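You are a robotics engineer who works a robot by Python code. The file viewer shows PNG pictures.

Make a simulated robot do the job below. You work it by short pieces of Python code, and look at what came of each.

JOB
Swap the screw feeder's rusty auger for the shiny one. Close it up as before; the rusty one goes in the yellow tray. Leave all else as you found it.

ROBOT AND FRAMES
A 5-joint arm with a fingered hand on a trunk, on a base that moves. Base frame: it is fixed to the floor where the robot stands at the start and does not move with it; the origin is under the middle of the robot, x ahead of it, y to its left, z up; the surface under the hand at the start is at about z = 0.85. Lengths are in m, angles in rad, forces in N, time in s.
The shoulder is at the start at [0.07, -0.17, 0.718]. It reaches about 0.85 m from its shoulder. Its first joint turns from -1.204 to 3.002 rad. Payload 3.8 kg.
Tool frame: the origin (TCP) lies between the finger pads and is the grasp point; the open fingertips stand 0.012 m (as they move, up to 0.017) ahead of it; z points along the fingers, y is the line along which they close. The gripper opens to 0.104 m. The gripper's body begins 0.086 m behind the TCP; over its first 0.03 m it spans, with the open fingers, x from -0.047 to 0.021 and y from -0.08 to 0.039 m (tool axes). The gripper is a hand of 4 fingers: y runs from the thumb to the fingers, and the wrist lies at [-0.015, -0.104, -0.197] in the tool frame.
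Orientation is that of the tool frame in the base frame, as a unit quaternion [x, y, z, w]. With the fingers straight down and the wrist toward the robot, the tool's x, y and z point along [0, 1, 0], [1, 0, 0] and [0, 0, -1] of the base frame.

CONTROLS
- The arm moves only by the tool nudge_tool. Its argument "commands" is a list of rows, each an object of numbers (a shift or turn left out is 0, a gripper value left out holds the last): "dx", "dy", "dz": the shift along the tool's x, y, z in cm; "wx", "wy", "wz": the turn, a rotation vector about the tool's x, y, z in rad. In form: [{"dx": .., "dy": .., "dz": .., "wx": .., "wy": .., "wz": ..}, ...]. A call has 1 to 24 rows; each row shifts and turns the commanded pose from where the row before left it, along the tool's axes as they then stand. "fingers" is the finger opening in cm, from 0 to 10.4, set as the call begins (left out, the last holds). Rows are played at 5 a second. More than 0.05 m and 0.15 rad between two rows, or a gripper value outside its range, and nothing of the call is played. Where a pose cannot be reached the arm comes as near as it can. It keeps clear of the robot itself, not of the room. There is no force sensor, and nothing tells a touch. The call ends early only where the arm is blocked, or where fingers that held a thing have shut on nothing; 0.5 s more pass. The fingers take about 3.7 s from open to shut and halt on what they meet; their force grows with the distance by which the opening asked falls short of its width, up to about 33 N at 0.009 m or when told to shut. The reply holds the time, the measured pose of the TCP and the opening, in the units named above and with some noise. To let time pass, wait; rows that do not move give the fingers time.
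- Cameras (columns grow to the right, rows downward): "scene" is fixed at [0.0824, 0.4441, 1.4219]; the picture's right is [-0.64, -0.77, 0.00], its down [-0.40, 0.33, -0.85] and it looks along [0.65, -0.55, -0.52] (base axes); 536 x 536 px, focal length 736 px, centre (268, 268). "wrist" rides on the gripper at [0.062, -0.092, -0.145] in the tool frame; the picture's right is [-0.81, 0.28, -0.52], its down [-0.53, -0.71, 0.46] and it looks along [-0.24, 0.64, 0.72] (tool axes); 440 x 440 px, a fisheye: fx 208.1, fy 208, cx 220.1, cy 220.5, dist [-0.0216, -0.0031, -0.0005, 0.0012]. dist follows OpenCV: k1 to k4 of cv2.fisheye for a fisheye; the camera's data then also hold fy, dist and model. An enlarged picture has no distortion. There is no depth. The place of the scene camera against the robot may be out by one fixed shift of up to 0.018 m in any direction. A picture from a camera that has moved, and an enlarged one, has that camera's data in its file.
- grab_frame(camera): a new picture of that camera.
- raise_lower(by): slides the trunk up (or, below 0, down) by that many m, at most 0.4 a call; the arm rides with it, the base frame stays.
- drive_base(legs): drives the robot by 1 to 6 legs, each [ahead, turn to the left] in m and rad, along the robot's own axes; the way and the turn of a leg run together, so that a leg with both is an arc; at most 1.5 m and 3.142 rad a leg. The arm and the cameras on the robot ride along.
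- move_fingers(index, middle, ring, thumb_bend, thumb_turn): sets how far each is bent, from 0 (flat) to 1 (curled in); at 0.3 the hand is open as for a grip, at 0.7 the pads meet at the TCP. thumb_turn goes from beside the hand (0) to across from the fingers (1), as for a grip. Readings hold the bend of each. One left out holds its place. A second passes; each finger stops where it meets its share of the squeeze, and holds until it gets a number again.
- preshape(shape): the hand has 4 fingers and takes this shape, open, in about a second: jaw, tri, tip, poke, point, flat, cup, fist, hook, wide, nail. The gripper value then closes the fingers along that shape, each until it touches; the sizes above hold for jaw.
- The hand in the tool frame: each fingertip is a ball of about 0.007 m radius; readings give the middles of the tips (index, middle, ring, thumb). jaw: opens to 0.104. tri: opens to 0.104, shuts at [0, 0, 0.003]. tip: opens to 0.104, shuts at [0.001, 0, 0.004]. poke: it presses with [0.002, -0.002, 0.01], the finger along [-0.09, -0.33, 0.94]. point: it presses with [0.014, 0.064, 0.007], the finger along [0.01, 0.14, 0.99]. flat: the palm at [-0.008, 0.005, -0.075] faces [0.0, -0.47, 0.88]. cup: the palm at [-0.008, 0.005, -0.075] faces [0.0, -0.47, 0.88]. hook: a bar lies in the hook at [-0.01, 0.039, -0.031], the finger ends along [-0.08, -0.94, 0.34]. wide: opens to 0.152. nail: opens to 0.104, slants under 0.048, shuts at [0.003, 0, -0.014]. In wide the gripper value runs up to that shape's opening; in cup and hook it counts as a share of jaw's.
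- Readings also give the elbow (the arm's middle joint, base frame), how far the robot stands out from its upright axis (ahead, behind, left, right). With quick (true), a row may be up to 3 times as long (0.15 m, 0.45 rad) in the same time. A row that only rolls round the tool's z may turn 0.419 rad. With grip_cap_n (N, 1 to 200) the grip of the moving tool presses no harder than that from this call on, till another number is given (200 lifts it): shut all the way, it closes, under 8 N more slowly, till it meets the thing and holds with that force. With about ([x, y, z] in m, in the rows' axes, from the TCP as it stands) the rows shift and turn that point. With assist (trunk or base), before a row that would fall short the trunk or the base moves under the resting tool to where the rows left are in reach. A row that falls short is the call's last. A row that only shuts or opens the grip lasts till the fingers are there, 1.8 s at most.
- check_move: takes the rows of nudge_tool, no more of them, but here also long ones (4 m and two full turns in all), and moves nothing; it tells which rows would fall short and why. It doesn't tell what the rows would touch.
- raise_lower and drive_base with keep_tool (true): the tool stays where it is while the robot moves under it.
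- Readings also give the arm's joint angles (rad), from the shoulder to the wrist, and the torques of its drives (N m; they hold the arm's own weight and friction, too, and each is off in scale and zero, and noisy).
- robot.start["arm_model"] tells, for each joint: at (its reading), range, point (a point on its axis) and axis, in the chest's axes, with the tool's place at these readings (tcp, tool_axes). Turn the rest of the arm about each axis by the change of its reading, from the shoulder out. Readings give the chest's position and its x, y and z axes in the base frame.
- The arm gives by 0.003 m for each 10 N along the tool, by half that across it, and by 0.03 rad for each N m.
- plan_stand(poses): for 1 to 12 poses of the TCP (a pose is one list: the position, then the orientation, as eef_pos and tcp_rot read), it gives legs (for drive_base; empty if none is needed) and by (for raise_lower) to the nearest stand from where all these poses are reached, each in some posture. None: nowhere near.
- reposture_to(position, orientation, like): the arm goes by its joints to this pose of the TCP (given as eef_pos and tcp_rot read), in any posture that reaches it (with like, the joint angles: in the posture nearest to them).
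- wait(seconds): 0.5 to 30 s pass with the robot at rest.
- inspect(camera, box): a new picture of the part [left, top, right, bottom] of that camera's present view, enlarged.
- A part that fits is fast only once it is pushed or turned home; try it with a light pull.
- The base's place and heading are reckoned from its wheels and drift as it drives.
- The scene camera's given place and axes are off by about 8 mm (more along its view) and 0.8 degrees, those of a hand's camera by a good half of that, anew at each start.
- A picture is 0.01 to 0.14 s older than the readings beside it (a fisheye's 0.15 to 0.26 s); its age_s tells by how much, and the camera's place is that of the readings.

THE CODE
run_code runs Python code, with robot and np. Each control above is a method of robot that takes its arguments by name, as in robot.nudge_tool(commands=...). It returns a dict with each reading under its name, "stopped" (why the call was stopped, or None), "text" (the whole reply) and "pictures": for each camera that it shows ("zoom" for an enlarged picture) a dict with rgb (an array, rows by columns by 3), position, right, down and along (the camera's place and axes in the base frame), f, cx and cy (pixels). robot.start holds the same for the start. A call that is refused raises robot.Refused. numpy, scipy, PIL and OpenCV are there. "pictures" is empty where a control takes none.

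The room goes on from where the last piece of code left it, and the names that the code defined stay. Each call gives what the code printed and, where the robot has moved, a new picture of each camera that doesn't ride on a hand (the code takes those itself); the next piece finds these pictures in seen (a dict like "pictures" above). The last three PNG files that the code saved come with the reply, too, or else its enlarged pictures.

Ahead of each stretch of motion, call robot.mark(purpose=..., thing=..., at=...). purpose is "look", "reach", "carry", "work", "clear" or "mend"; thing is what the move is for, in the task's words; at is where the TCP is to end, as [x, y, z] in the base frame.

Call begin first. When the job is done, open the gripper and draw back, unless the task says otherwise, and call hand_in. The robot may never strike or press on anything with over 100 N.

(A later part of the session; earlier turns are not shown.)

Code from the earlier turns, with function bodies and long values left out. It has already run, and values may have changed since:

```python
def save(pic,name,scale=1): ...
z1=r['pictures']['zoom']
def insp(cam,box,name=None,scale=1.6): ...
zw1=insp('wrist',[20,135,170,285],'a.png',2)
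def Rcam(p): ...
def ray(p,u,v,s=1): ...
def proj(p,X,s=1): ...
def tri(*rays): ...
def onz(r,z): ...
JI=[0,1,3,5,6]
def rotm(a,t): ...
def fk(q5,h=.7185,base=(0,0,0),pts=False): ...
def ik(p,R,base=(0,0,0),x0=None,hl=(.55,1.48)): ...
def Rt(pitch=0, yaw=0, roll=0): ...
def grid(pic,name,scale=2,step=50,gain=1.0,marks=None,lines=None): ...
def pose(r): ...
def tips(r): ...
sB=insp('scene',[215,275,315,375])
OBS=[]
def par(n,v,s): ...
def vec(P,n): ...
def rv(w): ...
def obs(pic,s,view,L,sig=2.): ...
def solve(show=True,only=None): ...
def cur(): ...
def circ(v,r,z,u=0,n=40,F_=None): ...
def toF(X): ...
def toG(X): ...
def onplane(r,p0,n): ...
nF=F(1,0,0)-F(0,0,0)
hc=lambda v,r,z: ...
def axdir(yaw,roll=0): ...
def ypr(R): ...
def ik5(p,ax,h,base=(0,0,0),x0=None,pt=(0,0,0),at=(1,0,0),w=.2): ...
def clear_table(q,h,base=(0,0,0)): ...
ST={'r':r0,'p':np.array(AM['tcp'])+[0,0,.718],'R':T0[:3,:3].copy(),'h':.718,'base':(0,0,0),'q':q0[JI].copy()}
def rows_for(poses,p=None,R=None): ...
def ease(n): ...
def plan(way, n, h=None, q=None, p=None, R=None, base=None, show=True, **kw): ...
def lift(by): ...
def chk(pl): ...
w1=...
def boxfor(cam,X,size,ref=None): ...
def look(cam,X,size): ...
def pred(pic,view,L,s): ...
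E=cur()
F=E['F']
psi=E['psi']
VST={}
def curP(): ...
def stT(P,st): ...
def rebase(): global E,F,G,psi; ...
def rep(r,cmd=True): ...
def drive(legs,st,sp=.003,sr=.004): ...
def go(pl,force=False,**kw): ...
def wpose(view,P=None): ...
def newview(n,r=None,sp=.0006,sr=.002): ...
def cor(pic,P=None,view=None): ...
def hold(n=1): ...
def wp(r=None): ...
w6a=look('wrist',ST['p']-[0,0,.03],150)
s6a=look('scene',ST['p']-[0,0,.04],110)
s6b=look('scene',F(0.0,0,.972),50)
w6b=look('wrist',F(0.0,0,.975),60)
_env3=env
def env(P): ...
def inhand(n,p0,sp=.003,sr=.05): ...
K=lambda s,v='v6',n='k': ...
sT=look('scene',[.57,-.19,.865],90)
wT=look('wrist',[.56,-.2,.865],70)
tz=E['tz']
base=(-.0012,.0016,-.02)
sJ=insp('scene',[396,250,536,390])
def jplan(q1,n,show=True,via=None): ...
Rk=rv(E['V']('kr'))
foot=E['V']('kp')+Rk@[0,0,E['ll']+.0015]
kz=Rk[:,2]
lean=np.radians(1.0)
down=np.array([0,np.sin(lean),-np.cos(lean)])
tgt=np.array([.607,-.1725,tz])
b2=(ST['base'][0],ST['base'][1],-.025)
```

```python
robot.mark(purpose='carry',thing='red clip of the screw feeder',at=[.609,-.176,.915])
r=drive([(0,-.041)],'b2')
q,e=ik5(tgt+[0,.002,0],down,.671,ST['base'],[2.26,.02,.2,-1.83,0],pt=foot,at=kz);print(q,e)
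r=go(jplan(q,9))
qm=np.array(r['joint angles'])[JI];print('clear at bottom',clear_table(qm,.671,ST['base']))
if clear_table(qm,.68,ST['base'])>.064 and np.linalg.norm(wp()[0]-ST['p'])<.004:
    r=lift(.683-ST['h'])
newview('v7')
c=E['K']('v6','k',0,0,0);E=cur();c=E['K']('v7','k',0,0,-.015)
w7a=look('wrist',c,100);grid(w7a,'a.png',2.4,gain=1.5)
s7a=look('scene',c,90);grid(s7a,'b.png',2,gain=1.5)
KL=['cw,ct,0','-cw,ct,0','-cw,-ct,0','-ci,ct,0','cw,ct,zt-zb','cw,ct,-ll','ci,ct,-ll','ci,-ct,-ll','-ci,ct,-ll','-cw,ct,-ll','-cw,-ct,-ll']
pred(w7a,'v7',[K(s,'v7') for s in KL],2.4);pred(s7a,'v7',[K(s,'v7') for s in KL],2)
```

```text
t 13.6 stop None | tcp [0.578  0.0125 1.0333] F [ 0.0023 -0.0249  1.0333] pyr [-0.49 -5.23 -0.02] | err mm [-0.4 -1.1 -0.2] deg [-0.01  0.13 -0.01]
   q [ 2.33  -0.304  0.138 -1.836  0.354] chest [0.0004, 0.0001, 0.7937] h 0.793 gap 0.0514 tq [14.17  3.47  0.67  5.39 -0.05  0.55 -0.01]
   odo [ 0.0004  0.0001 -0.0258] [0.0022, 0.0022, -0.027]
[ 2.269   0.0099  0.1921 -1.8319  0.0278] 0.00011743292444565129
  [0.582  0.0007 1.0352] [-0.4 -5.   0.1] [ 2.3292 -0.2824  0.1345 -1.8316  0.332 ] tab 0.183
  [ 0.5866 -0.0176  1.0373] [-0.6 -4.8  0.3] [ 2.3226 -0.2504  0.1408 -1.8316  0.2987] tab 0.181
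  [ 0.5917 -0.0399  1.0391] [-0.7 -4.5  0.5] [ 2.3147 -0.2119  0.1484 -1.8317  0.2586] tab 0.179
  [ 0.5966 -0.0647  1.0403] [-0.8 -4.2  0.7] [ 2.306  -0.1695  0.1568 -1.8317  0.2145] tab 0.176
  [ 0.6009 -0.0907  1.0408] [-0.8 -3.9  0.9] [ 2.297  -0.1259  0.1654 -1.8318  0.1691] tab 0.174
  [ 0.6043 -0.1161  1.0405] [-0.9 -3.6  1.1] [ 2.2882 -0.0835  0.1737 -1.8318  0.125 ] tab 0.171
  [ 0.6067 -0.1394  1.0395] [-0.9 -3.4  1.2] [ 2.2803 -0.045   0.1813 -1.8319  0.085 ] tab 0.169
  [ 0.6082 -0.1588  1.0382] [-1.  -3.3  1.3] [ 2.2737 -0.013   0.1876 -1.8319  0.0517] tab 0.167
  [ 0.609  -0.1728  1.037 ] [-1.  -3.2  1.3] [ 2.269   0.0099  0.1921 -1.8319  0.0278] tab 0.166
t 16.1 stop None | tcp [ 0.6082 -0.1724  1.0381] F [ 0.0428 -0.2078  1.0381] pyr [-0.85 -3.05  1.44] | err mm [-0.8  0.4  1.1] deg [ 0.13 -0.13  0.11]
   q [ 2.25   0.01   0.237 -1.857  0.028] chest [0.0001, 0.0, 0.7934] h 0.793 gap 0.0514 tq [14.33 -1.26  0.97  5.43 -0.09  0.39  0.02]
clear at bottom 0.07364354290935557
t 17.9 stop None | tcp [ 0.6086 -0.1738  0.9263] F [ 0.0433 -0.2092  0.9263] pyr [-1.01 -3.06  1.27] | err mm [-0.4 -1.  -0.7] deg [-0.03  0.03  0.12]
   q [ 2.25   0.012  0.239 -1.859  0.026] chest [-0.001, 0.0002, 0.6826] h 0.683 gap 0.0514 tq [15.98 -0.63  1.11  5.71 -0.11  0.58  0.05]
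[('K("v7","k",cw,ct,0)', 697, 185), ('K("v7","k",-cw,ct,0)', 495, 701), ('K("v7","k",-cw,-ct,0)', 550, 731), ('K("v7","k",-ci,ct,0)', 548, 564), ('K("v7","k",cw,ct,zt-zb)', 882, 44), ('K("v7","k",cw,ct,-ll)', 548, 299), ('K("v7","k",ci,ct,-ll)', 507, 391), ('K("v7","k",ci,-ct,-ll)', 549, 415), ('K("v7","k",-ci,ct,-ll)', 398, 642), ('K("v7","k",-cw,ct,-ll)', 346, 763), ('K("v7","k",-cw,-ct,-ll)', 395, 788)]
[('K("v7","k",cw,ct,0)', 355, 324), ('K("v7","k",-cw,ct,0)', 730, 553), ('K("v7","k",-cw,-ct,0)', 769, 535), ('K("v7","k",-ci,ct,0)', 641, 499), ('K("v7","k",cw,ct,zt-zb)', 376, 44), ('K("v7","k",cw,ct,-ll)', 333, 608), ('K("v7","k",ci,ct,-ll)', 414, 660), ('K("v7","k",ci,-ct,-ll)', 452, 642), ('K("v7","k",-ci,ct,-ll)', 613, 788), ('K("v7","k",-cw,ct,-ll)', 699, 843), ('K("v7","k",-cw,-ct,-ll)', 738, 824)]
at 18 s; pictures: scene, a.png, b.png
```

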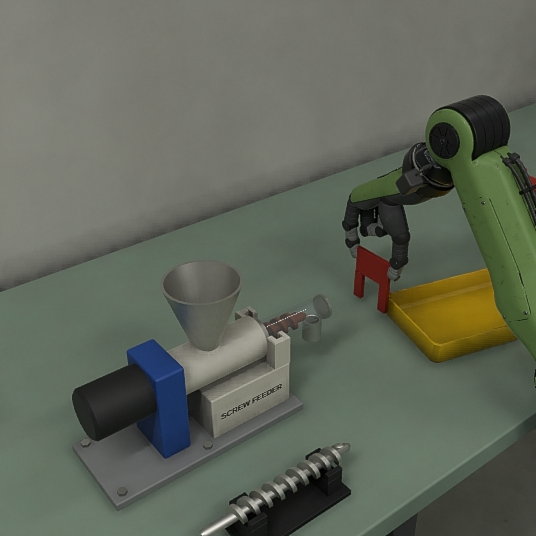

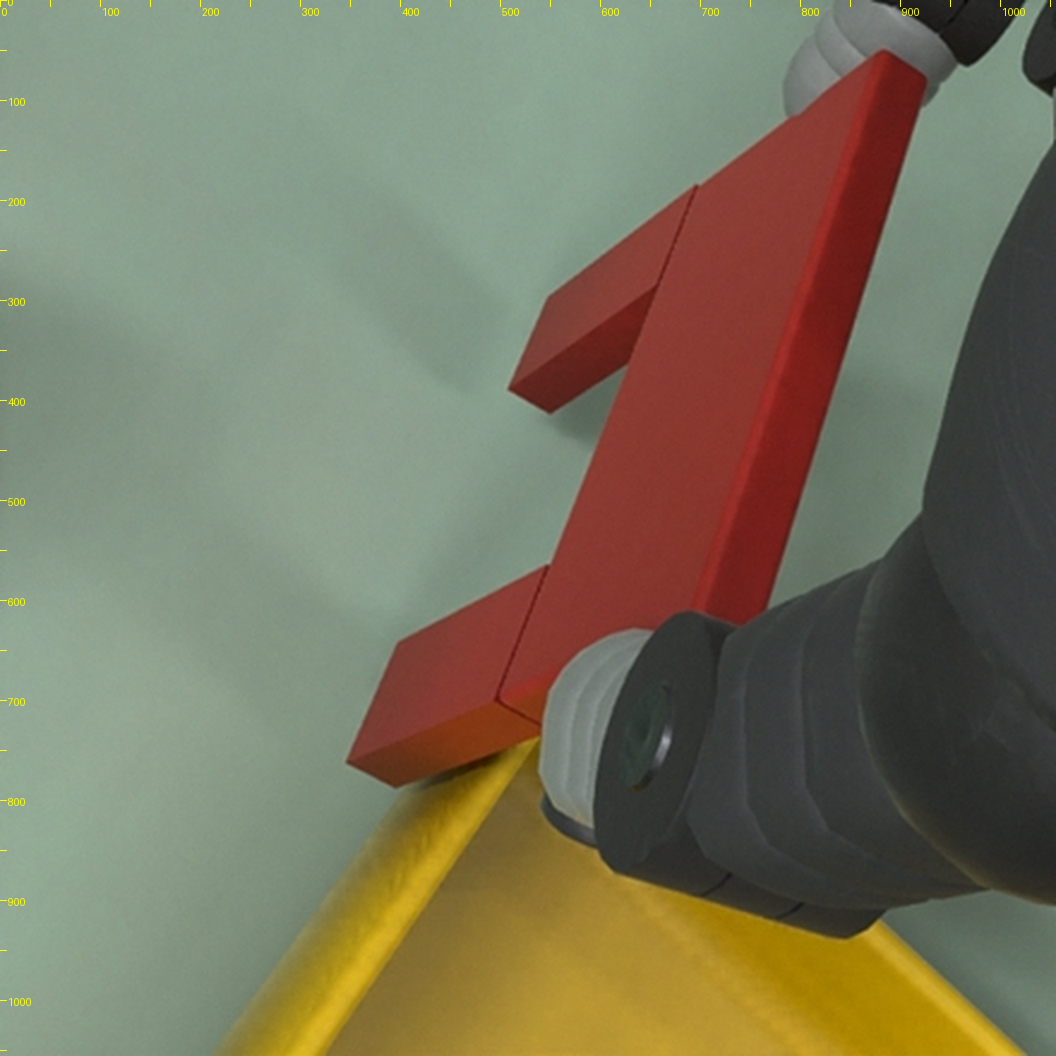

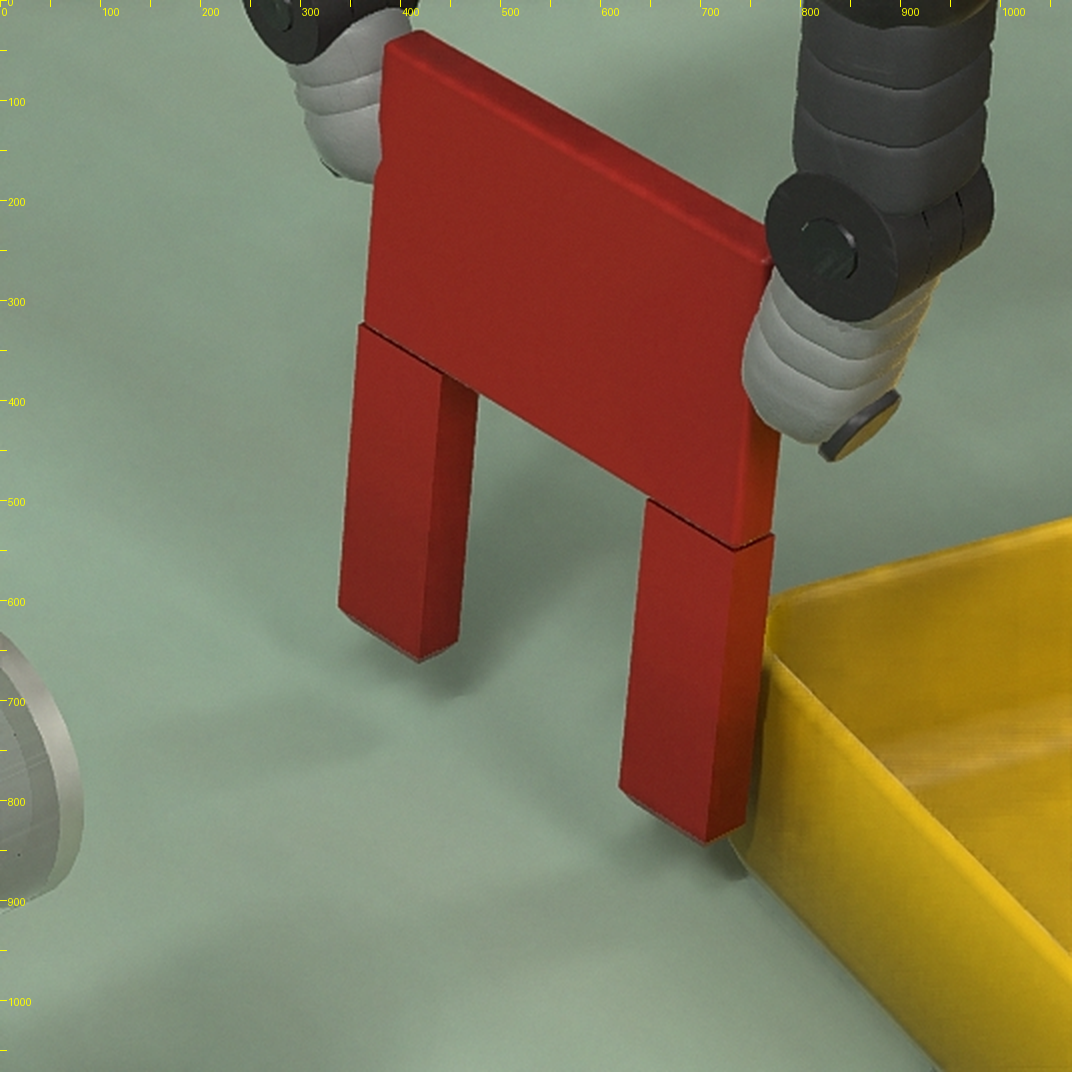

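```python
obs(s7a,2,'v7',[(K(s,'v7'),u,v) for s,u,v in [('cw,ct,0',359,323),('-cw,ct,0',735,552),('-cw,-ct,0',774,534),('-ci,ct,0',647,498),('cw,ct,-ll',338,607),('ci,ct,-ll',418,659),('ci,-ct,-ll',458,641),('-ci,ct,-ll',619,788),('-cw,ct,-ll',705,842),('-cw,-ct,-ll',745,823)]])
def pv(v): return [f'{v}{a}{i}' for a in 'pr' for i in range(3)]
def ps(s): return [s+'x',s+'y',s+'t']
solve(only=pv('v7')+ps('b2'));rebase()
cw_,ct_,ll_=E['cw'],E['ct'],E['ll']
corner=E['K']('v7','k',-cw_,-ct_,-ll_+.025);print('corner at rim height',corner,'foot',E['K']('v7','k',-cw_,0,-ll_-.0015),E['K']('v7','k',cw_,0,-ll_-.0015))
def gap(A,B,c): d=(B-A)[:2];d/=np.linalg.norm(d);n=np.array([d[1],-d[0]]);return (c-A)[:2]@n
for z,L,pic,s in [(tz,[(398,797),(212,1050)],w7a,2.4),(.877,[(520,745),(305,1050)],w7a,2.4),(.877,[(540,745),(328,1050)],w7a,2.4),(tz,[(748,872),(940,1070)],s7a,2)]:
    A,B=[onz(ray(cor(pic),*uv,s),z) for uv in L];print(A,B,gap(A,B,corner))
print(np.degrees(ypr(wpose('v7')[1]@Rk)))
```

```text
b2x=-0.0016±0.0009; b2y=0.0010±0.0017; b2t=0.0009±0.0025
  res v0 F(-pw,-pb,lt) [0.8648 6.6354]
  res v0 F(-pw,kb,lt) [2.6823 6.9538]
  res v0 F(-lw,lf,lt) [-5.6169 -8.2309]
rms 0.6528322931137521
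corner at rim height [ 0.5771 -0.1737  0.8886] foot [ 0.5773 -0.1703  0.8621] [ 0.635  -0.1735  0.862 ]
[ 0.5796 -0.1778  0.8507] [ 0.5514 -0.1684  0.8507] 0.0031060716051560687
[ 0.5821 -0.1801  0.877 ] [ 0.5508 -0.1696  0.877 ] 0.004514215449224183
[ 0.5828 -0.1821  0.877 ] [ 0.5514 -0.1716  0.877 ] 0.0062035931446427234
[ 0.5821 -0.181   0.8507] [ 0.5446 -0.1692  0.8507] 0.005517214333398302
[-0.0831 -3.1792  0.9569]
at 18 s; pictures: none, as the robot has not moved
```

```python
r=go(jplan(ST['q']+[0,.0047,0,0,-.004],1))
r=lift(-.0115);print(r['fingertips'])
newview('v8');E=cur();c=E['K']('v8','k',0,0,-.015)
w8a=look('wrist',c,100);grid(w8a,'a.png',2.4,gain=1.5)
s8a=look('scene',c,90);grid(s8a,'b.png',2,gain=1.5)
pred(w8a,'v8',[K(s,'v8') for s in KL],2.4);pred(s8a,'v8',[K(s,'v8') for s in KL],2)
```

```text
[ 0.6086 -0.176   0.927 ] [-1.  -3.2  1.3] [ 2.269   0.0146  0.1921 -1.8319  0.0238] tab 0.089
t 18.6 stop None | tcp [ 0.6091 -0.1768  0.9266] F [ 0.0439 -0.2121  0.9266] pyr [-0.84 -3.03  1.27] | err mm [ 0.5 -0.7 -0.4] deg [-0.07 -0.13  0.14]
   q [ 2.236  0.016  0.267 -1.873  0.023] chest [-0.0, -0.0002, 0.6815] h 0.683 gap 0.0514 tq [14.88 -0.19  0.56  5.88 -0.09  0.4  -0.01]
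t 19.4 stop None | tcp [ 0.6078 -0.1763  0.9149] F [ 0.0425 -0.2117  0.9149] pyr [-0.84 -3.03  1.27] | err mm [-0.8 -0.2 -0.6] deg [-0.07 -0.13  0.14]
   q [ 2.234  0.016  0.271 -1.874  0.023] chest [0.0001, 0.0009, 0.6708] h 0.6715 gap 0.0514 tq [14.52 -0.6   0.97  5.44 -0.06  0.31 -0.06]
[[-0.0005, 0.0306, 0.0045], [-0.009, -0.002, -0.0589], [-0.0248, -0.0053, -0.0644], [-0.0005, -0.0359, 0.0034]]
[('K("v8","k",cw,ct,0)', 697, 185), ('K("v8","k",-cw,ct,0)', 495, 701), ('K("v8","k",-cw,-ct,0)', 550, 731), ('K("v8","k",-ci,ct,0)', 548, 564), ('K("v8","k",cw,ct,zt-zb)', 882, 44), ('K("v8","k",cw,ct,-ll)', 548, 299), ('K("v8","k",ci,ct,-ll)', 507, 391), ('K("v8","k",ci,-ct,-ll)', 549, 415), ('K("v8","k",-ci,ct,-ll)', 398, 642), ('K("v8","k",-cw,ct,-ll)', 346, 763), ('K("v8","k",-cw,-ct,-ll)', 395, 788)]
[('K("v8","k",cw,ct,0)', 346, 322), ('K("v8","k",-cw,ct,0)', 719, 554), ('K("v8","k",-cw,-ct,0)', 758, 536), ('K("v8","k",-ci,ct,0)', 631, 499), ('K("v8","k",cw,ct,zt-zb)', 368, 46), ('K("v8","k",cw,ct,-ll)', 323, 601), ('K("v8","k",ci,ct,-ll)', 404, 654), ('K("v8","k",ci,-ct,-ll)', 442, 636), ('K("v8","k",-ci,ct,-ll)', 602, 784), ('K("v8","k",-cw,ct,-ll)', 688, 840), ('K("v8","k",-cw,-ct,-ll)', 726, 821)]
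at 19 s; pictures: scene, a.png, b.png
```

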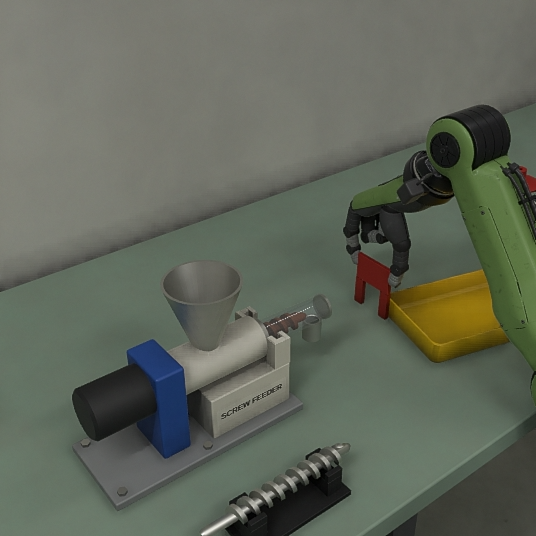

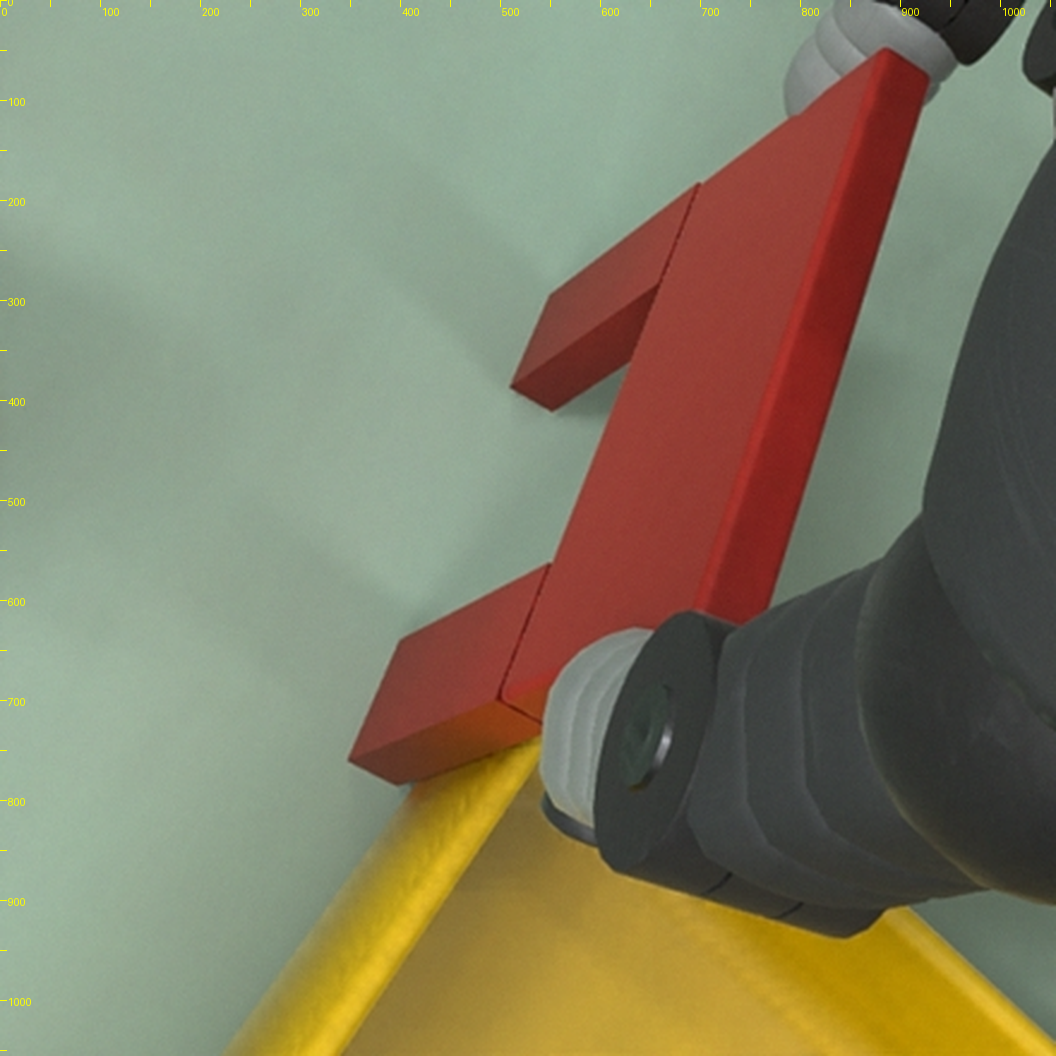

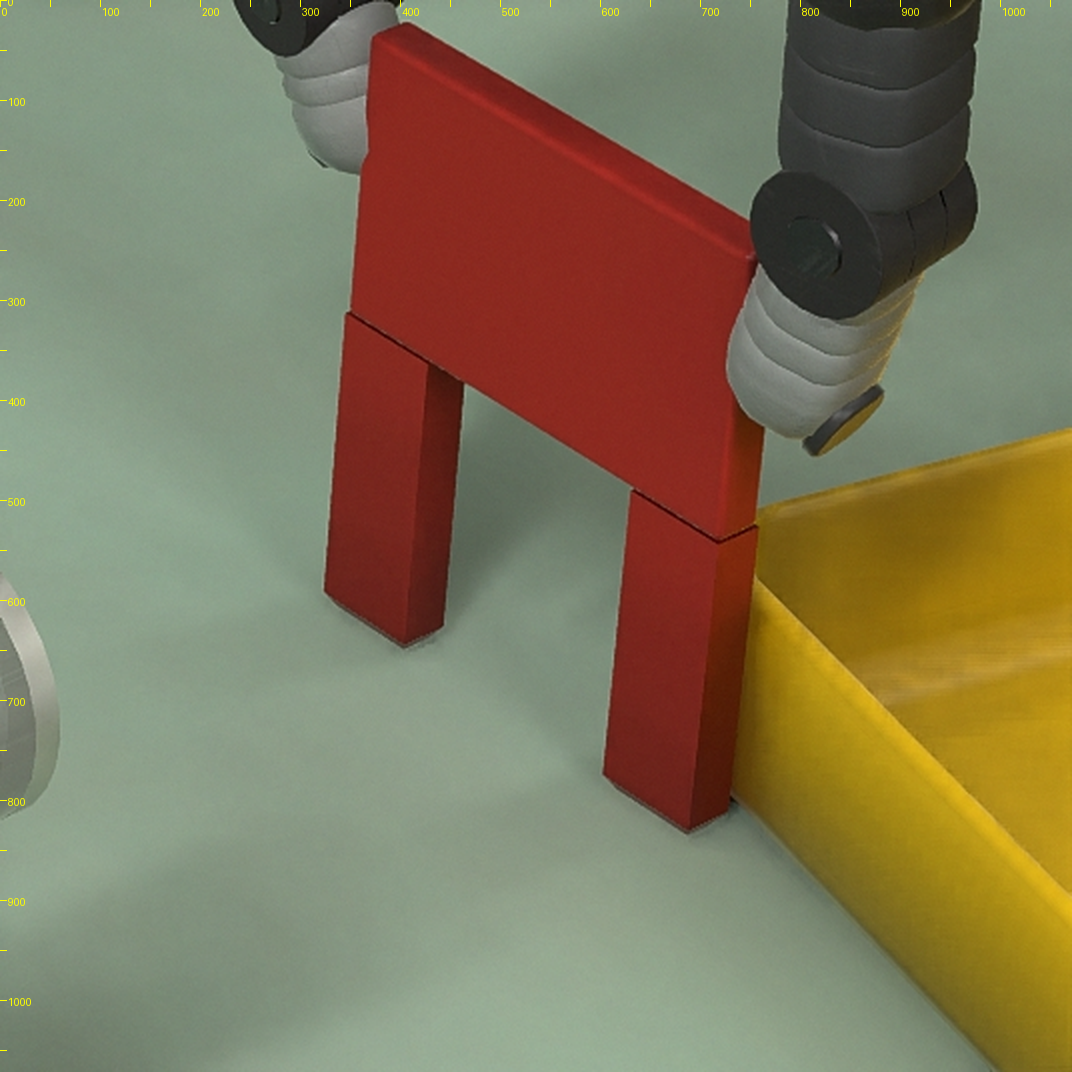

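```python
PLACE_CLIP=dict(q=ST['q'].copy(),h=ST['h'],base=ST['base'],p=ST['p'].copy(),R=ST['R'].copy())
robot.mark(purpose='clear',thing='red clip of the screw feeder',at=(ST['p']+[0,0,.04]).tolist())
r=go(hold(),fingers=7.4);print(r['fingertips'])
newview('v9');E=cur()
w9a=look('wrist',c,100);grid(w9a,'a.png',2.4,gain=1.5)
s9a=look('scene',c,90);grid(s9a,'b.png',2,gain=1.5)
```

```text
t 20.9 stop None | tcp [ 0.6084 -0.1769  0.9155] F [ 0.0432 -0.2123  0.9155] pyr [-1.01 -3.04  1.27] | err mm [-0.2 -0.8 -0. ] deg [-0.06  0.03  0.14]
   q [ 2.232  0.016  0.271 -1.874  0.023] chest [0.0001, 0.0009, 0.6709] h 0.6715 gap 0.0735 tq [15.3  -0.93  0.94  5.9  -0.03  0.44  0.01]
[[-0.0006, 0.044, 0.0034], [-0.0095, -0.0048, -0.0479], [-0.0252, -0.0071, -0.0557], [-0.0003, -0.0451, 0.0029]]
at 22 s; pictures: scene, a.png, b.png
```

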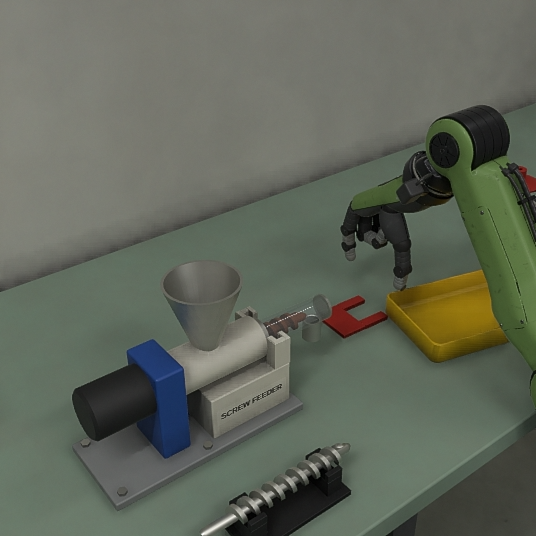

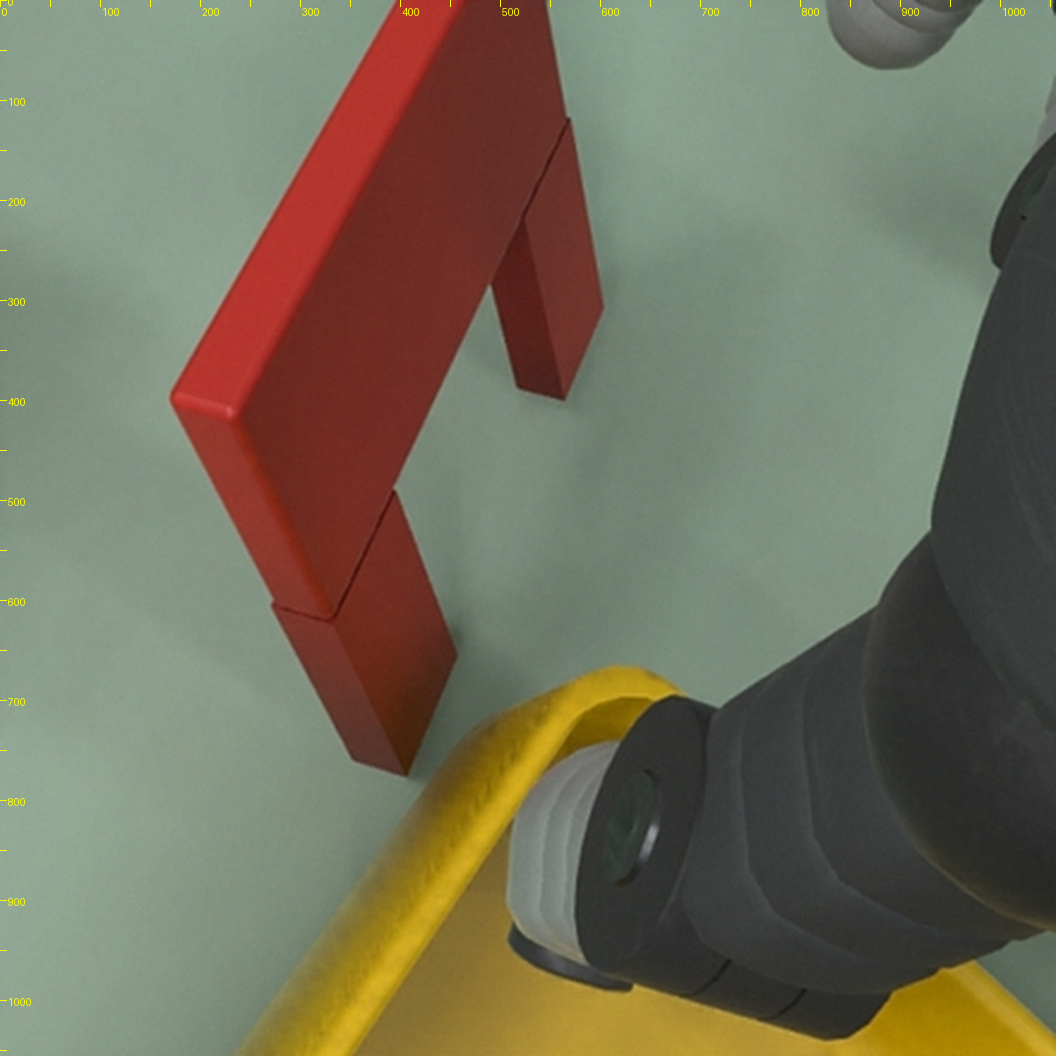

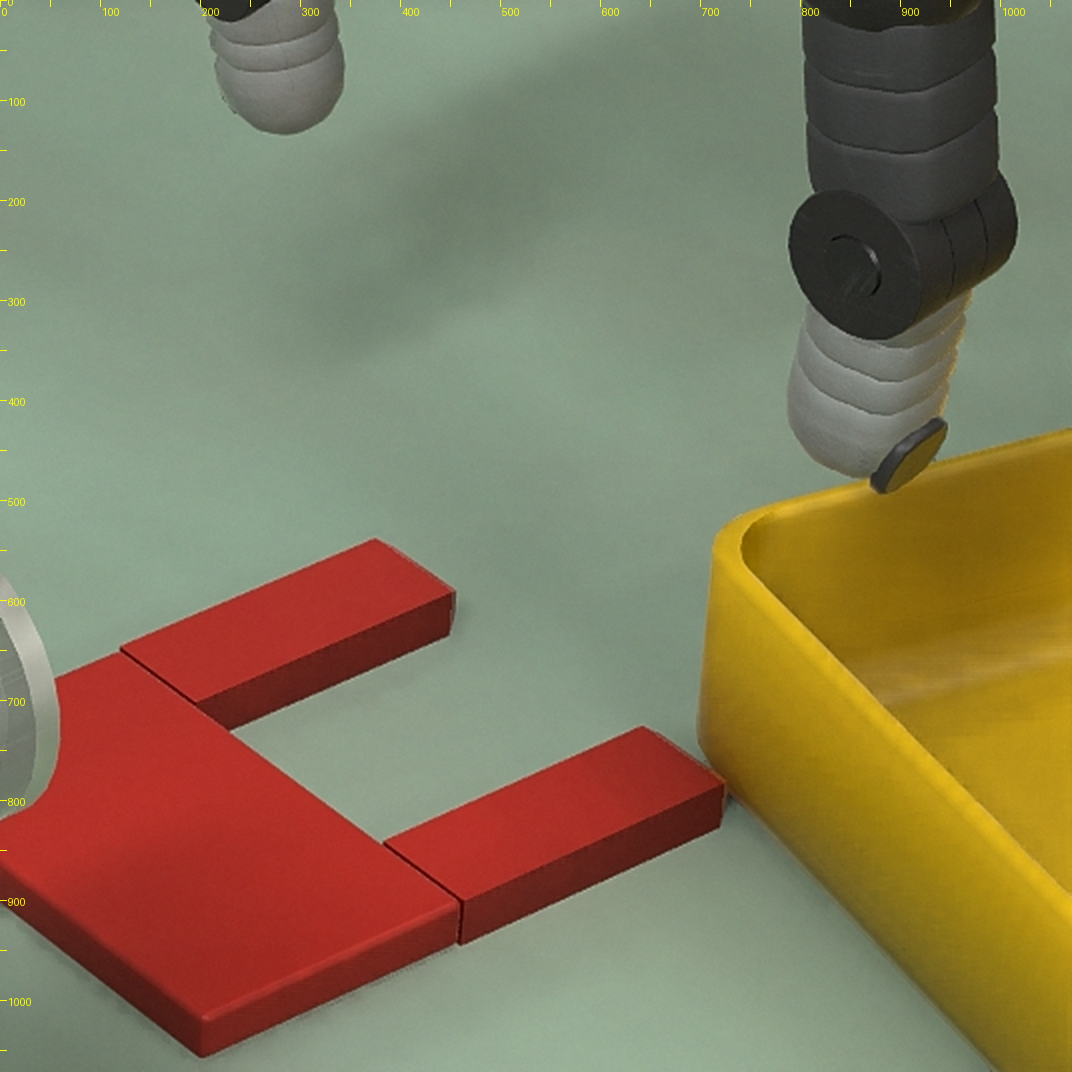

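```python
print(r['time_s'])
flat=[onz(ray(cor(s9a),*uv,2),tz+.0065) for uv in [(203,1020),(463,903),(725,785),(376,538),(120,649)]];print(np.array(flat))
for n,a,b in [('tip',(566,397),(711,573)),('cap',(680,338),(795,618)),('spout top',(606,424),(736,610))]:
    X,e=tri(ray(cor(z1),*a,1.6),ray(cor(zw1,view='v0'),*b,2));print(n,toF(X),e,toF(onplane(ray(cor(z1),*a,1.6),F(0,0,0),nF)))
grid(cor(sB),'a.png',2,gain=1.4,lines=[circ(.011,.0245,.9347),circ(.0058,.021,.9343)])
for h in [.6715,.68]:
  for v in [-.03,-.038,-.07,-.1,-.13,-.16]:
    q,e=ik5(F(0,v,.938),axdir(psi),h,ST['base']);print(h,v,q,round(e,4),np.degrees(ypr(fk(q,h,ST['base'])[:3,:3])).round(1),round(clear_table(q,h,ST['base']),3))
for pitch in [2,5]:
  for x in [.62,.635]:
    for yaw in [.12,.13,.14,.15,.16]:
        s,e=ik(np.array([x,-.15,.888]),Rt(np.radians(pitch),yaw,-.125),ST['base'],x0=np.r_[2.3,-.05,.1,-1.7,-.15,.64]);print(pitch,x,yaw,s,round(e,4),round(clear_table(s[:5],s[5],ST['base']),3))
```

```text
20.9
[[ 0.5848 -0.1017  0.8572]
 [ 0.5809 -0.1373  0.8572]
 [ 0.5768 -0.1744  0.8572]
 [ 0.6348 -0.1808  0.8572]
 [ 0.6384 -0.1434  0.8572]]
tip [ 0.0003 -0.061   0.9322] [0.0008, 0.0008] [ 0.0001 -0.0618  0.9315]
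cap [ 0.0019 -0.088   0.9319] [0.001, 0.001] [ 0.0001 -0.0875  0.9326]
spout top [ 0.     -0.0715  0.9212] [0.0005, 0.0005] [ 0.0001 -0.071   0.9216]
0.6715 -0.03 [ 2.3476 -0.2907  0.1863 -1.8267  0.3133] 0.0 [ 3.7 -3.2  0. ] 0.11
0.6715 -0.038 [ 2.3382 -0.2774  0.2046 -1.8472  0.3003] 0.0 [ 3.  -3.2  0. ] 0.106
0.6715 -0.07 [ 2.3104 -0.2247  0.2588 -1.9134  0.2483] 0.0 [ 0.7 -3.2 -0. ] 0.096
0.6715 -0.1 [ 2.2989 -0.1754  0.2798 -1.9533  0.1994] 0.0 [-1.1 -3.2 -0. ] 0.092
0.6715 -0.13 [ 2.3077 -0.126   0.257  -1.9652  0.1502] 0.0 [-2.6 -3.2 -0. ] 0.095
0.6715 -0.16 [ 2.3737 -0.0769  0.1106 -1.9016  0.1007] 0.0 [-3.6 -3.2 -0. ] 0.116
0.68 -0.03 [ 2.3149 -0.291   0.228  -1.8658  0.3143] 0.0 [ 2.  -3.2  0. ] 0.105
0.68 -0.038 [ 2.3059 -0.2778  0.2456 -1.8855  0.3013] 0.0 [ 1.3 -3.2  0. ] 0.102
0.68 -0.07 [ 2.2788 -0.2252  0.2987 -1.95    0.2493] 0.0 [-0.9 -3.2 -0. ] 0.092
0.68 -0.1 [ 2.2669 -0.1758  0.3208 -1.9901  0.2004] 0.0 [-2.7 -3.2 -0. ] 0.088
0.68 -0.13 [ 2.2807 -0.1264  0.2867 -1.9971  0.151 ] 0.0002 [-4.2 -3.2 -0.1] 0.092
0.68 -0.16 [ 2.3287 -0.0767  0.1783 -1.9581  0.1012] 0.0 [-5.5 -3.2 -0. ] 0.106
2 0.62 0.12 [ 2.3344 -0.0424  0.0349 -1.6792 -0.1487  0.6436] 0.0004 0.082
2 0.62 0.13 [ 2.2258 -0.0415  0.2777 -1.8132 -0.1572  0.6418] 0.0 0.046
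2 0.62 0.14 [ 2.0713 -0.0415  0.5771 -1.958  -0.1656  0.6575] 0.0 0.009
2 0.62 0.15 [ 2.0049 -0.0422  0.6927 -2.0071 -0.1733  0.669 ] 0.0007 0.0
2 0.62 0.16 [ 2.0042 -0.0428  0.6937 -2.0071 -0.1805  0.6692] 0.0019 0.0
2 0.635 0.12 [ 2.2995 -0.0425  0.0349 -1.6443 -0.1485  0.6594] 0.0007 0.082
2 0.635 0.13 [ 2.2262 -0.0419  0.2029 -1.7388 -0.1568  0.6566] 0.0 0.056
2 0.635 0.14 [ 2.0716 -0.0415  0.5114 -1.8926 -0.1656  0.6684] 0.0 0.012
2 0.635 0.15 [ 1.9196 -0.0424  0.7714 -2.0005 -0.1742  0.6958] 0.0 0.0
2 0.635 0.16 [ 1.9073 -0.0431  0.7905 -2.0071 -0.1815  0.6986] 0.0011 0.0
5 0.62 0.12 [ 2.1872 -0.0403  0.4014 -1.8469 -0.151   0.6299] 0.0 0.026
5 0.62 0.13 [ 2.0196 -0.0408  0.7082 -1.986  -0.1593  0.6543] 0.0 0.0
5 0.62 0.14 [ 1.9878 -0.0416  0.7614 -2.0071 -0.1664  0.6607] 0.0011 0.0
5 0.62 0.15 [ 1.987  -0.0422  0.7624 -2.0071 -0.1733  0.661 ] 0.0024 0.0
5 0.62 0.16 [ 1.9862 -0.0429  0.7633 -2.0071 -0.1802  0.6612] 0.0037 0.0
5 0.635 0.12 [ 2.188  -0.0405  0.3314 -1.7777 -0.1507  0.6423] 0.0 0.034
5 0.635 0.13 [ 2.0195 -0.0408  0.6468 -1.9244 -0.1593  0.6635] 0.0 0.0
5 0.635 0.14 [ 1.8873 -0.0419  0.8617 -2.0071 -0.1676  0.6915] 0.0003 0.0
5 0.635 0.15 [ 1.8862 -0.0426  0.863  -2.0071 -0.1745  0.6918] 0.0016 0.0
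5 0.635 0.16 [ 1.8851 -0.0433  0.8642 -2.0071 -0.1814  0.6921] 0.0028 0.0
at 22 s; pictures: a.png
```

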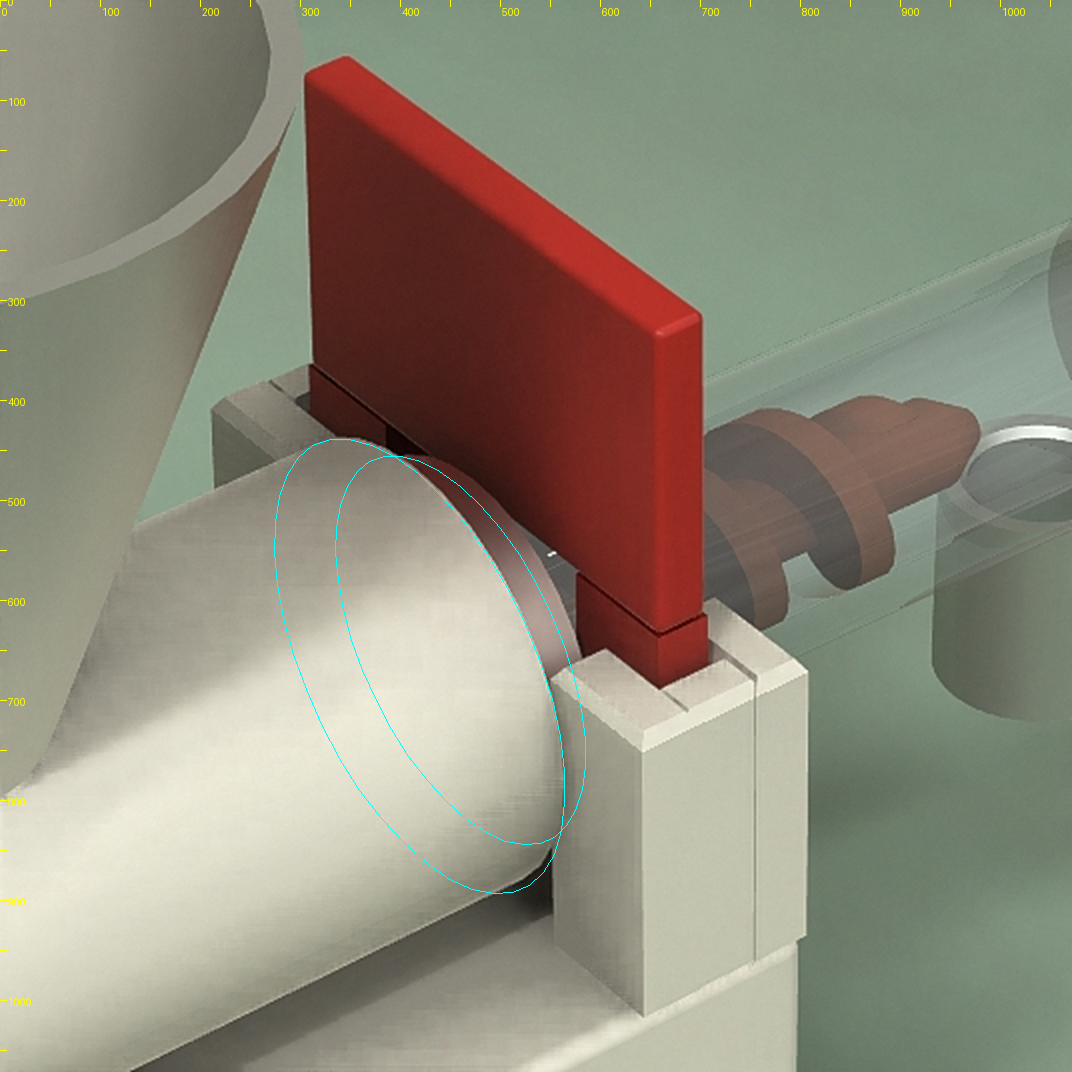

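```python
ZA=.9347
robot.mark(purpose='reach',thing='clear nozzle of the screw feeder',at=F(0,-.038,.9372).tolist())
r=robot.preshape(shape='tri');rep(r)
q1,e=ik5(F(0,-.038,.9372),axdir(psi),ST['h'],ST['base']);qv,e2=ik5(F(.008,-.125,.936),axdir(psi),ST['h'],ST['base']);print(e,e2)
r=go(jplan(q1,10,via=qv),fingers=4.8);print(r['fingertips'])
newview('v10');E=cur()
w10a=look('wrist',F(0,-.03,.935),120);grid(w10a,'a.png',2.4,gain=1.4)
FL=['F(-pw,pb,pz)','F(-pw,-pb,pz)','F(pw,pb,pz)','F(pw,-pb,pz)','F(pi,-pb,pz)','F(-pi,-pb,pz)','F(-pi,pb,pz)','F(-pw,pb,bz)','F(-pw,-pb,bz)']
pred(w10a,'v10',FL,2.4)
s10a=look('scene',F(0,-.035,.935),100);grid(s10a,'b.png',2,gain=1.4)
```

```text
t 22.5 stop None | tcp [ 0.6084 -0.1769  0.9155] F [ 0.0432 -0.2123  0.9155] pyr [-1.01 -3.04  1.27] | err mm [-0.2 -0.8 -0. ] deg [-0.06  0.03  0.14]
   q [ 2.232  0.016  0.271 -1.874  0.023] chest [0.0001, 0.0009, 0.6709] h 0.6715 gap 0.0964 tq [15.26 -0.46  1.3   5.76 -0.11  0.51 -0.05]
2.6325566930625675e-13 9.612701655229612e-11
  [ 0.6032 -0.1643  0.9194] [-1.3 -3.1  1.2] [ 2.2785 -0.0046  0.1933 -1.8485  0.0404] tab 0.084
  [ 0.5965 -0.1485  0.924 ] [-1.6 -3.1  0.9] [ 2.2904 -0.0309  0.195  -1.8679  0.0634] tab 0.088
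  [ 0.5895 -0.1297  0.9288] [-1.8 -3.1  0.6] [ 2.3029 -0.0624  0.1969 -1.8859  0.0916] tab 0.093
  [ 0.5831 -0.1092  0.9329] [-1.8 -3.1  0.3] [ 2.3145 -0.0972  0.199  -1.8992  0.1234] tab 0.097
  [ 0.5781 -0.0878  0.936 ] [-1.4 -3.2 -0. ] [ 2.3241 -0.1335  0.2011 -1.9055  0.1574] tab 0.100
  [ 0.5748 -0.0664  0.9379] [-0.8 -3.3 -0.2] [ 2.3309 -0.1696  0.2031 -1.9039  0.192 ] tab 0.103
  [ 0.5732 -0.046   0.9387] [ 0.1 -3.3 -0.3] [ 2.3349 -0.2037  0.2049 -1.8951  0.2254] tab 0.104
  [ 0.5731 -0.0275  0.9386] [ 1.1 -3.3 -0.3] [ 2.3364 -0.2341  0.2065 -1.8811  0.2559] tab 0.105
  [ 0.5739 -0.0119  0.9379] [ 2.1 -3.3 -0.2] [ 2.3361 -0.2593  0.2077 -1.8651  0.2815] tab 0.105
  [ 0.5749 -0.0005  0.9372] [ 2.9 -3.2  0. ] [ 2.3351 -0.2774  0.2086 -1.8509  0.3004] tab 0.105
t 25.4 stop None | tcp [ 0.5744 -0.001   0.9371] F [-0.0005 -0.0386  0.9371] pyr [ 2.68 -3.11 -0.17] | err mm [-0.5 -0.5 -0.1] deg [-0.16  0.19  0.07]
   q [ 2.34  -0.278  0.195 -1.848  0.298] chest [-0.0003, -0.0009, 0.6728] h 0.6715 gap 0.0475 tq [13.22  3.68  1.08  5.84 -0.1   0.39  0.03]
[[0.008, 0.0311, 0.0046], [-0.0091, 0.031, 0.0039], [-0.0248, -0.007, -0.0548], [0.0005, -0.0315, 0.0027]]
[('F(-pw,pb,pz)', 56, 557), ('F(-pw,-pb,pz)', 283, 682), ('F(pw,pb,pz)', 376, 4), ('F(pw,-pb,pz)', 533, 110), ('F(pi,-pb,pz)', 495, 198), ('F(-pi,-pb,pz)', 347, 536), ('F(-pi,pb,pz)', 139, 415), ('F(-pw,pb,bz)', -54, 683), ('F(-pw,-pb,bz)', 143, 786)]
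at 25 s; pictures: scene, a.png, b.png
```

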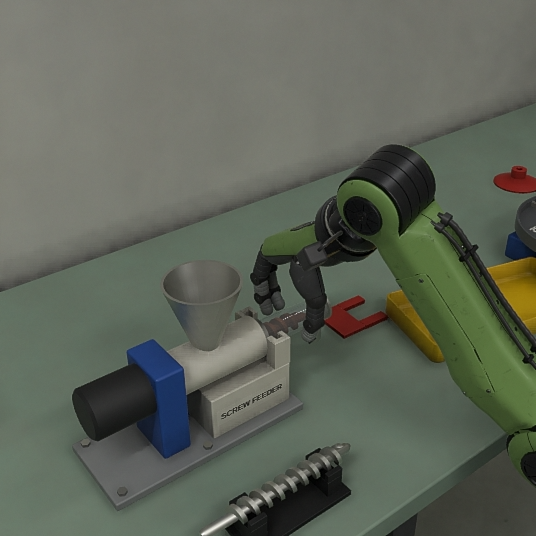

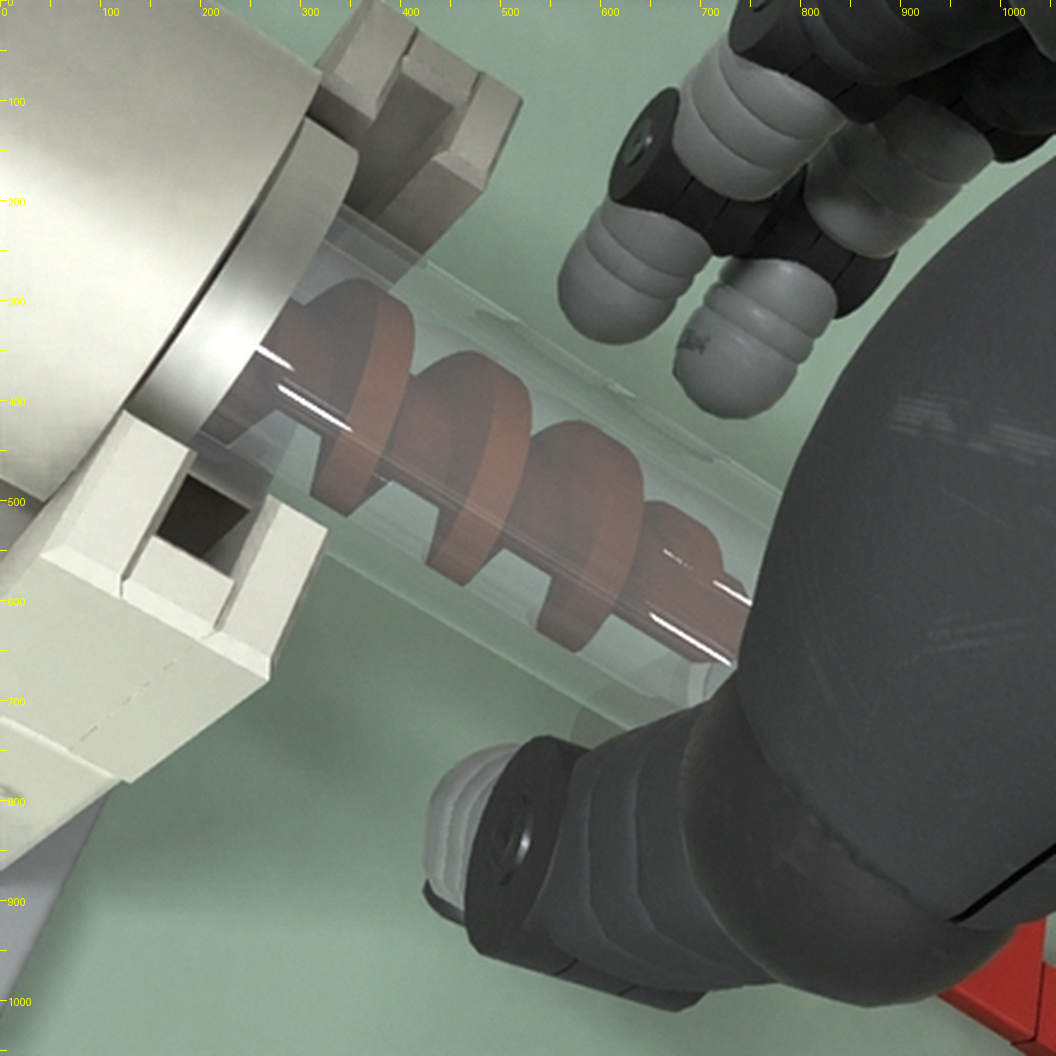

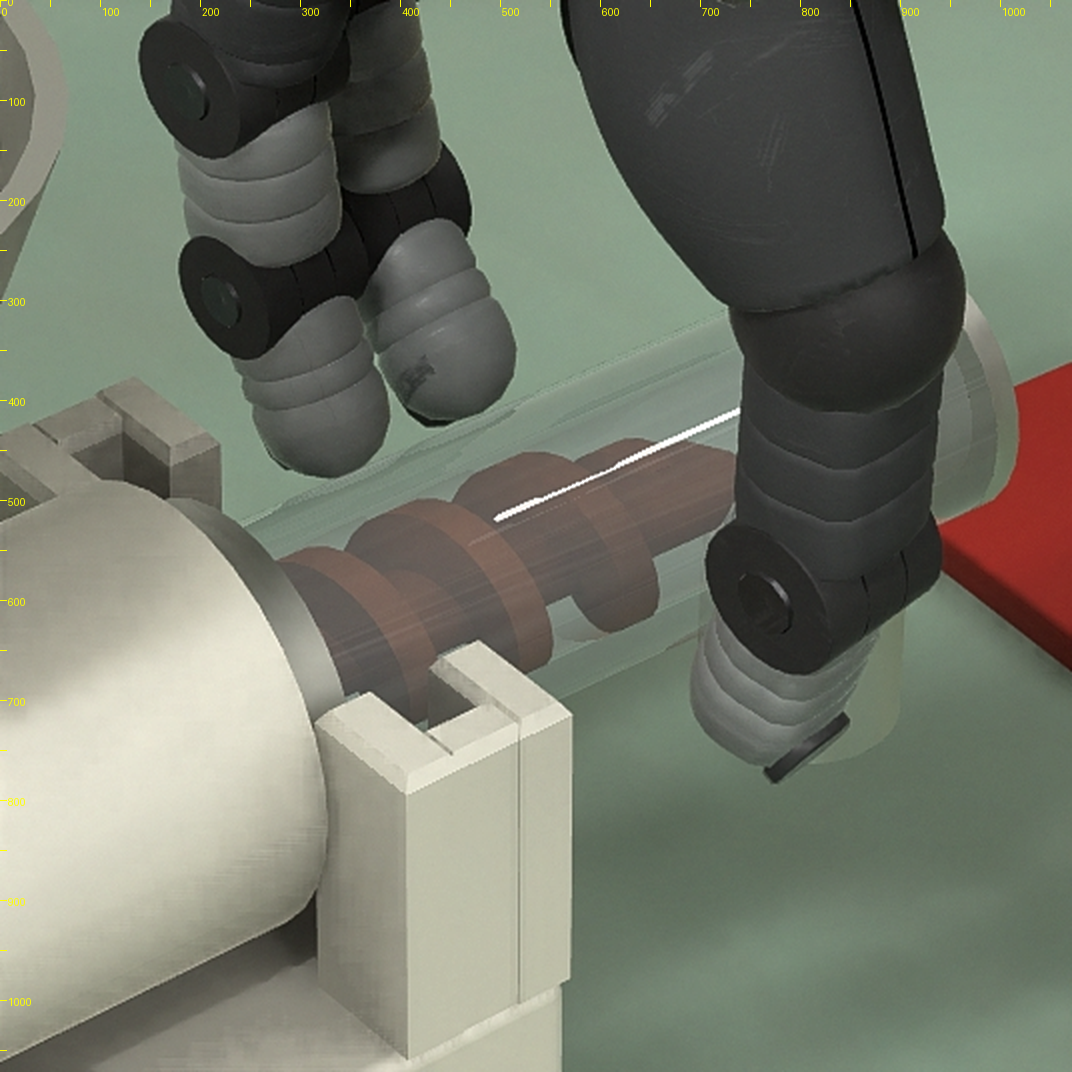

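```python
obs(w10a,2.4,'v10',[('F(-pw,pb,pz)',41,552),('F(-pw,-pb,pz)',269,680),('F(pw,-pb,pz)',524,102),('F(pi,-pb,pz)',484,191),('F(-pi,-pb,pz)',329,531),('F(-pi,pb,pz)',124,409),('F(-pw,-pb,bz)',130,784)],2.5)
obs(w10a,2.4,'v10',[('TIP("v10",0)',615,287),('TIP("v10",1)',734,360)],5)
obs(s10a,2,'v10',[('TIP("v10",0)',322,412),('TIP("v10",1)',451,355),('TIP("v10",3)',770,688)],5)
def loc(v,more=[]):
    global OBS
    keep=OBS;OBS=[o for o in keep if VST.get(o[2])==ST['st']]
    try: solve(only=pv(v)+ps(ST['st'])+more)
    finally: OBS=keep
    rebase();p,R=wpose(v);print('true tcp F',toF(p),np.degrees(ypr(R)),'cmd F',toF(ST['p']),np.degrees(ypr(ST['R'])))
loc('v10');print([toF(E['TIP']('v10',i)) for i in (0,1,3)])
d=toF(wpose('v10')[0])
if abs(d[0])<.002 and abs(d[2]-.937)<.002:
    r=go(hold(),fingers=0,grip_cap_n=15);print(r['fingertips'])
    newview('v11')
    w11a=look('wrist',F(0,-.03,.935),120);grid(w11a,'a.png',2.4,gain=1.4)
    s11a=look('scene',F(0,-.035,.935),100);grid(s11a,'b.png',2,gain=1.4)
```

```text
b2x=-0.0016±0.0003; b2y=0.0010±0.0011; b2t=0.0010±0.0017
rms 0.6381686502394964
true tcp F [-0.0001 -0.0398  0.937 ] [ 2.6799 -3.0823 -0.178 ] cmd F [ 0.     -0.038   0.9372] [ 2.8633 -3.1783  0.    ]
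[array([ 0.0318, -0.0321,  0.9338]), array([ 0.0317, -0.0492,  0.9345]), array([-0.0326, -0.0389,  0.9332])]
t 27.1 stop None | tcp [ 0.5743 -0.0011  0.9372] F [-0.0006 -0.0387  0.9372] pyr [ 2.6  -3.1  -0.09] | err mm [-0.6 -0.7  0. ] deg [-0.08  0.27  0.07]
   q [ 2.339 -0.276  0.201 -1.852  0.298] chest [-0.0004, -0.0007, 0.6727] h 0.6715 gap 0.0243 tq [13.12  3.39  1.    5.65 -0.1   0.6  -0.02]
[[0.008, 0.0188, 0.0044], [-0.0081, 0.019, 0.0042], [-0.0242, -0.0067, -0.06], [-0.0003, -0.0198, 0.0029]]
at 27 s; pictures: scene, a.png, b.png
```

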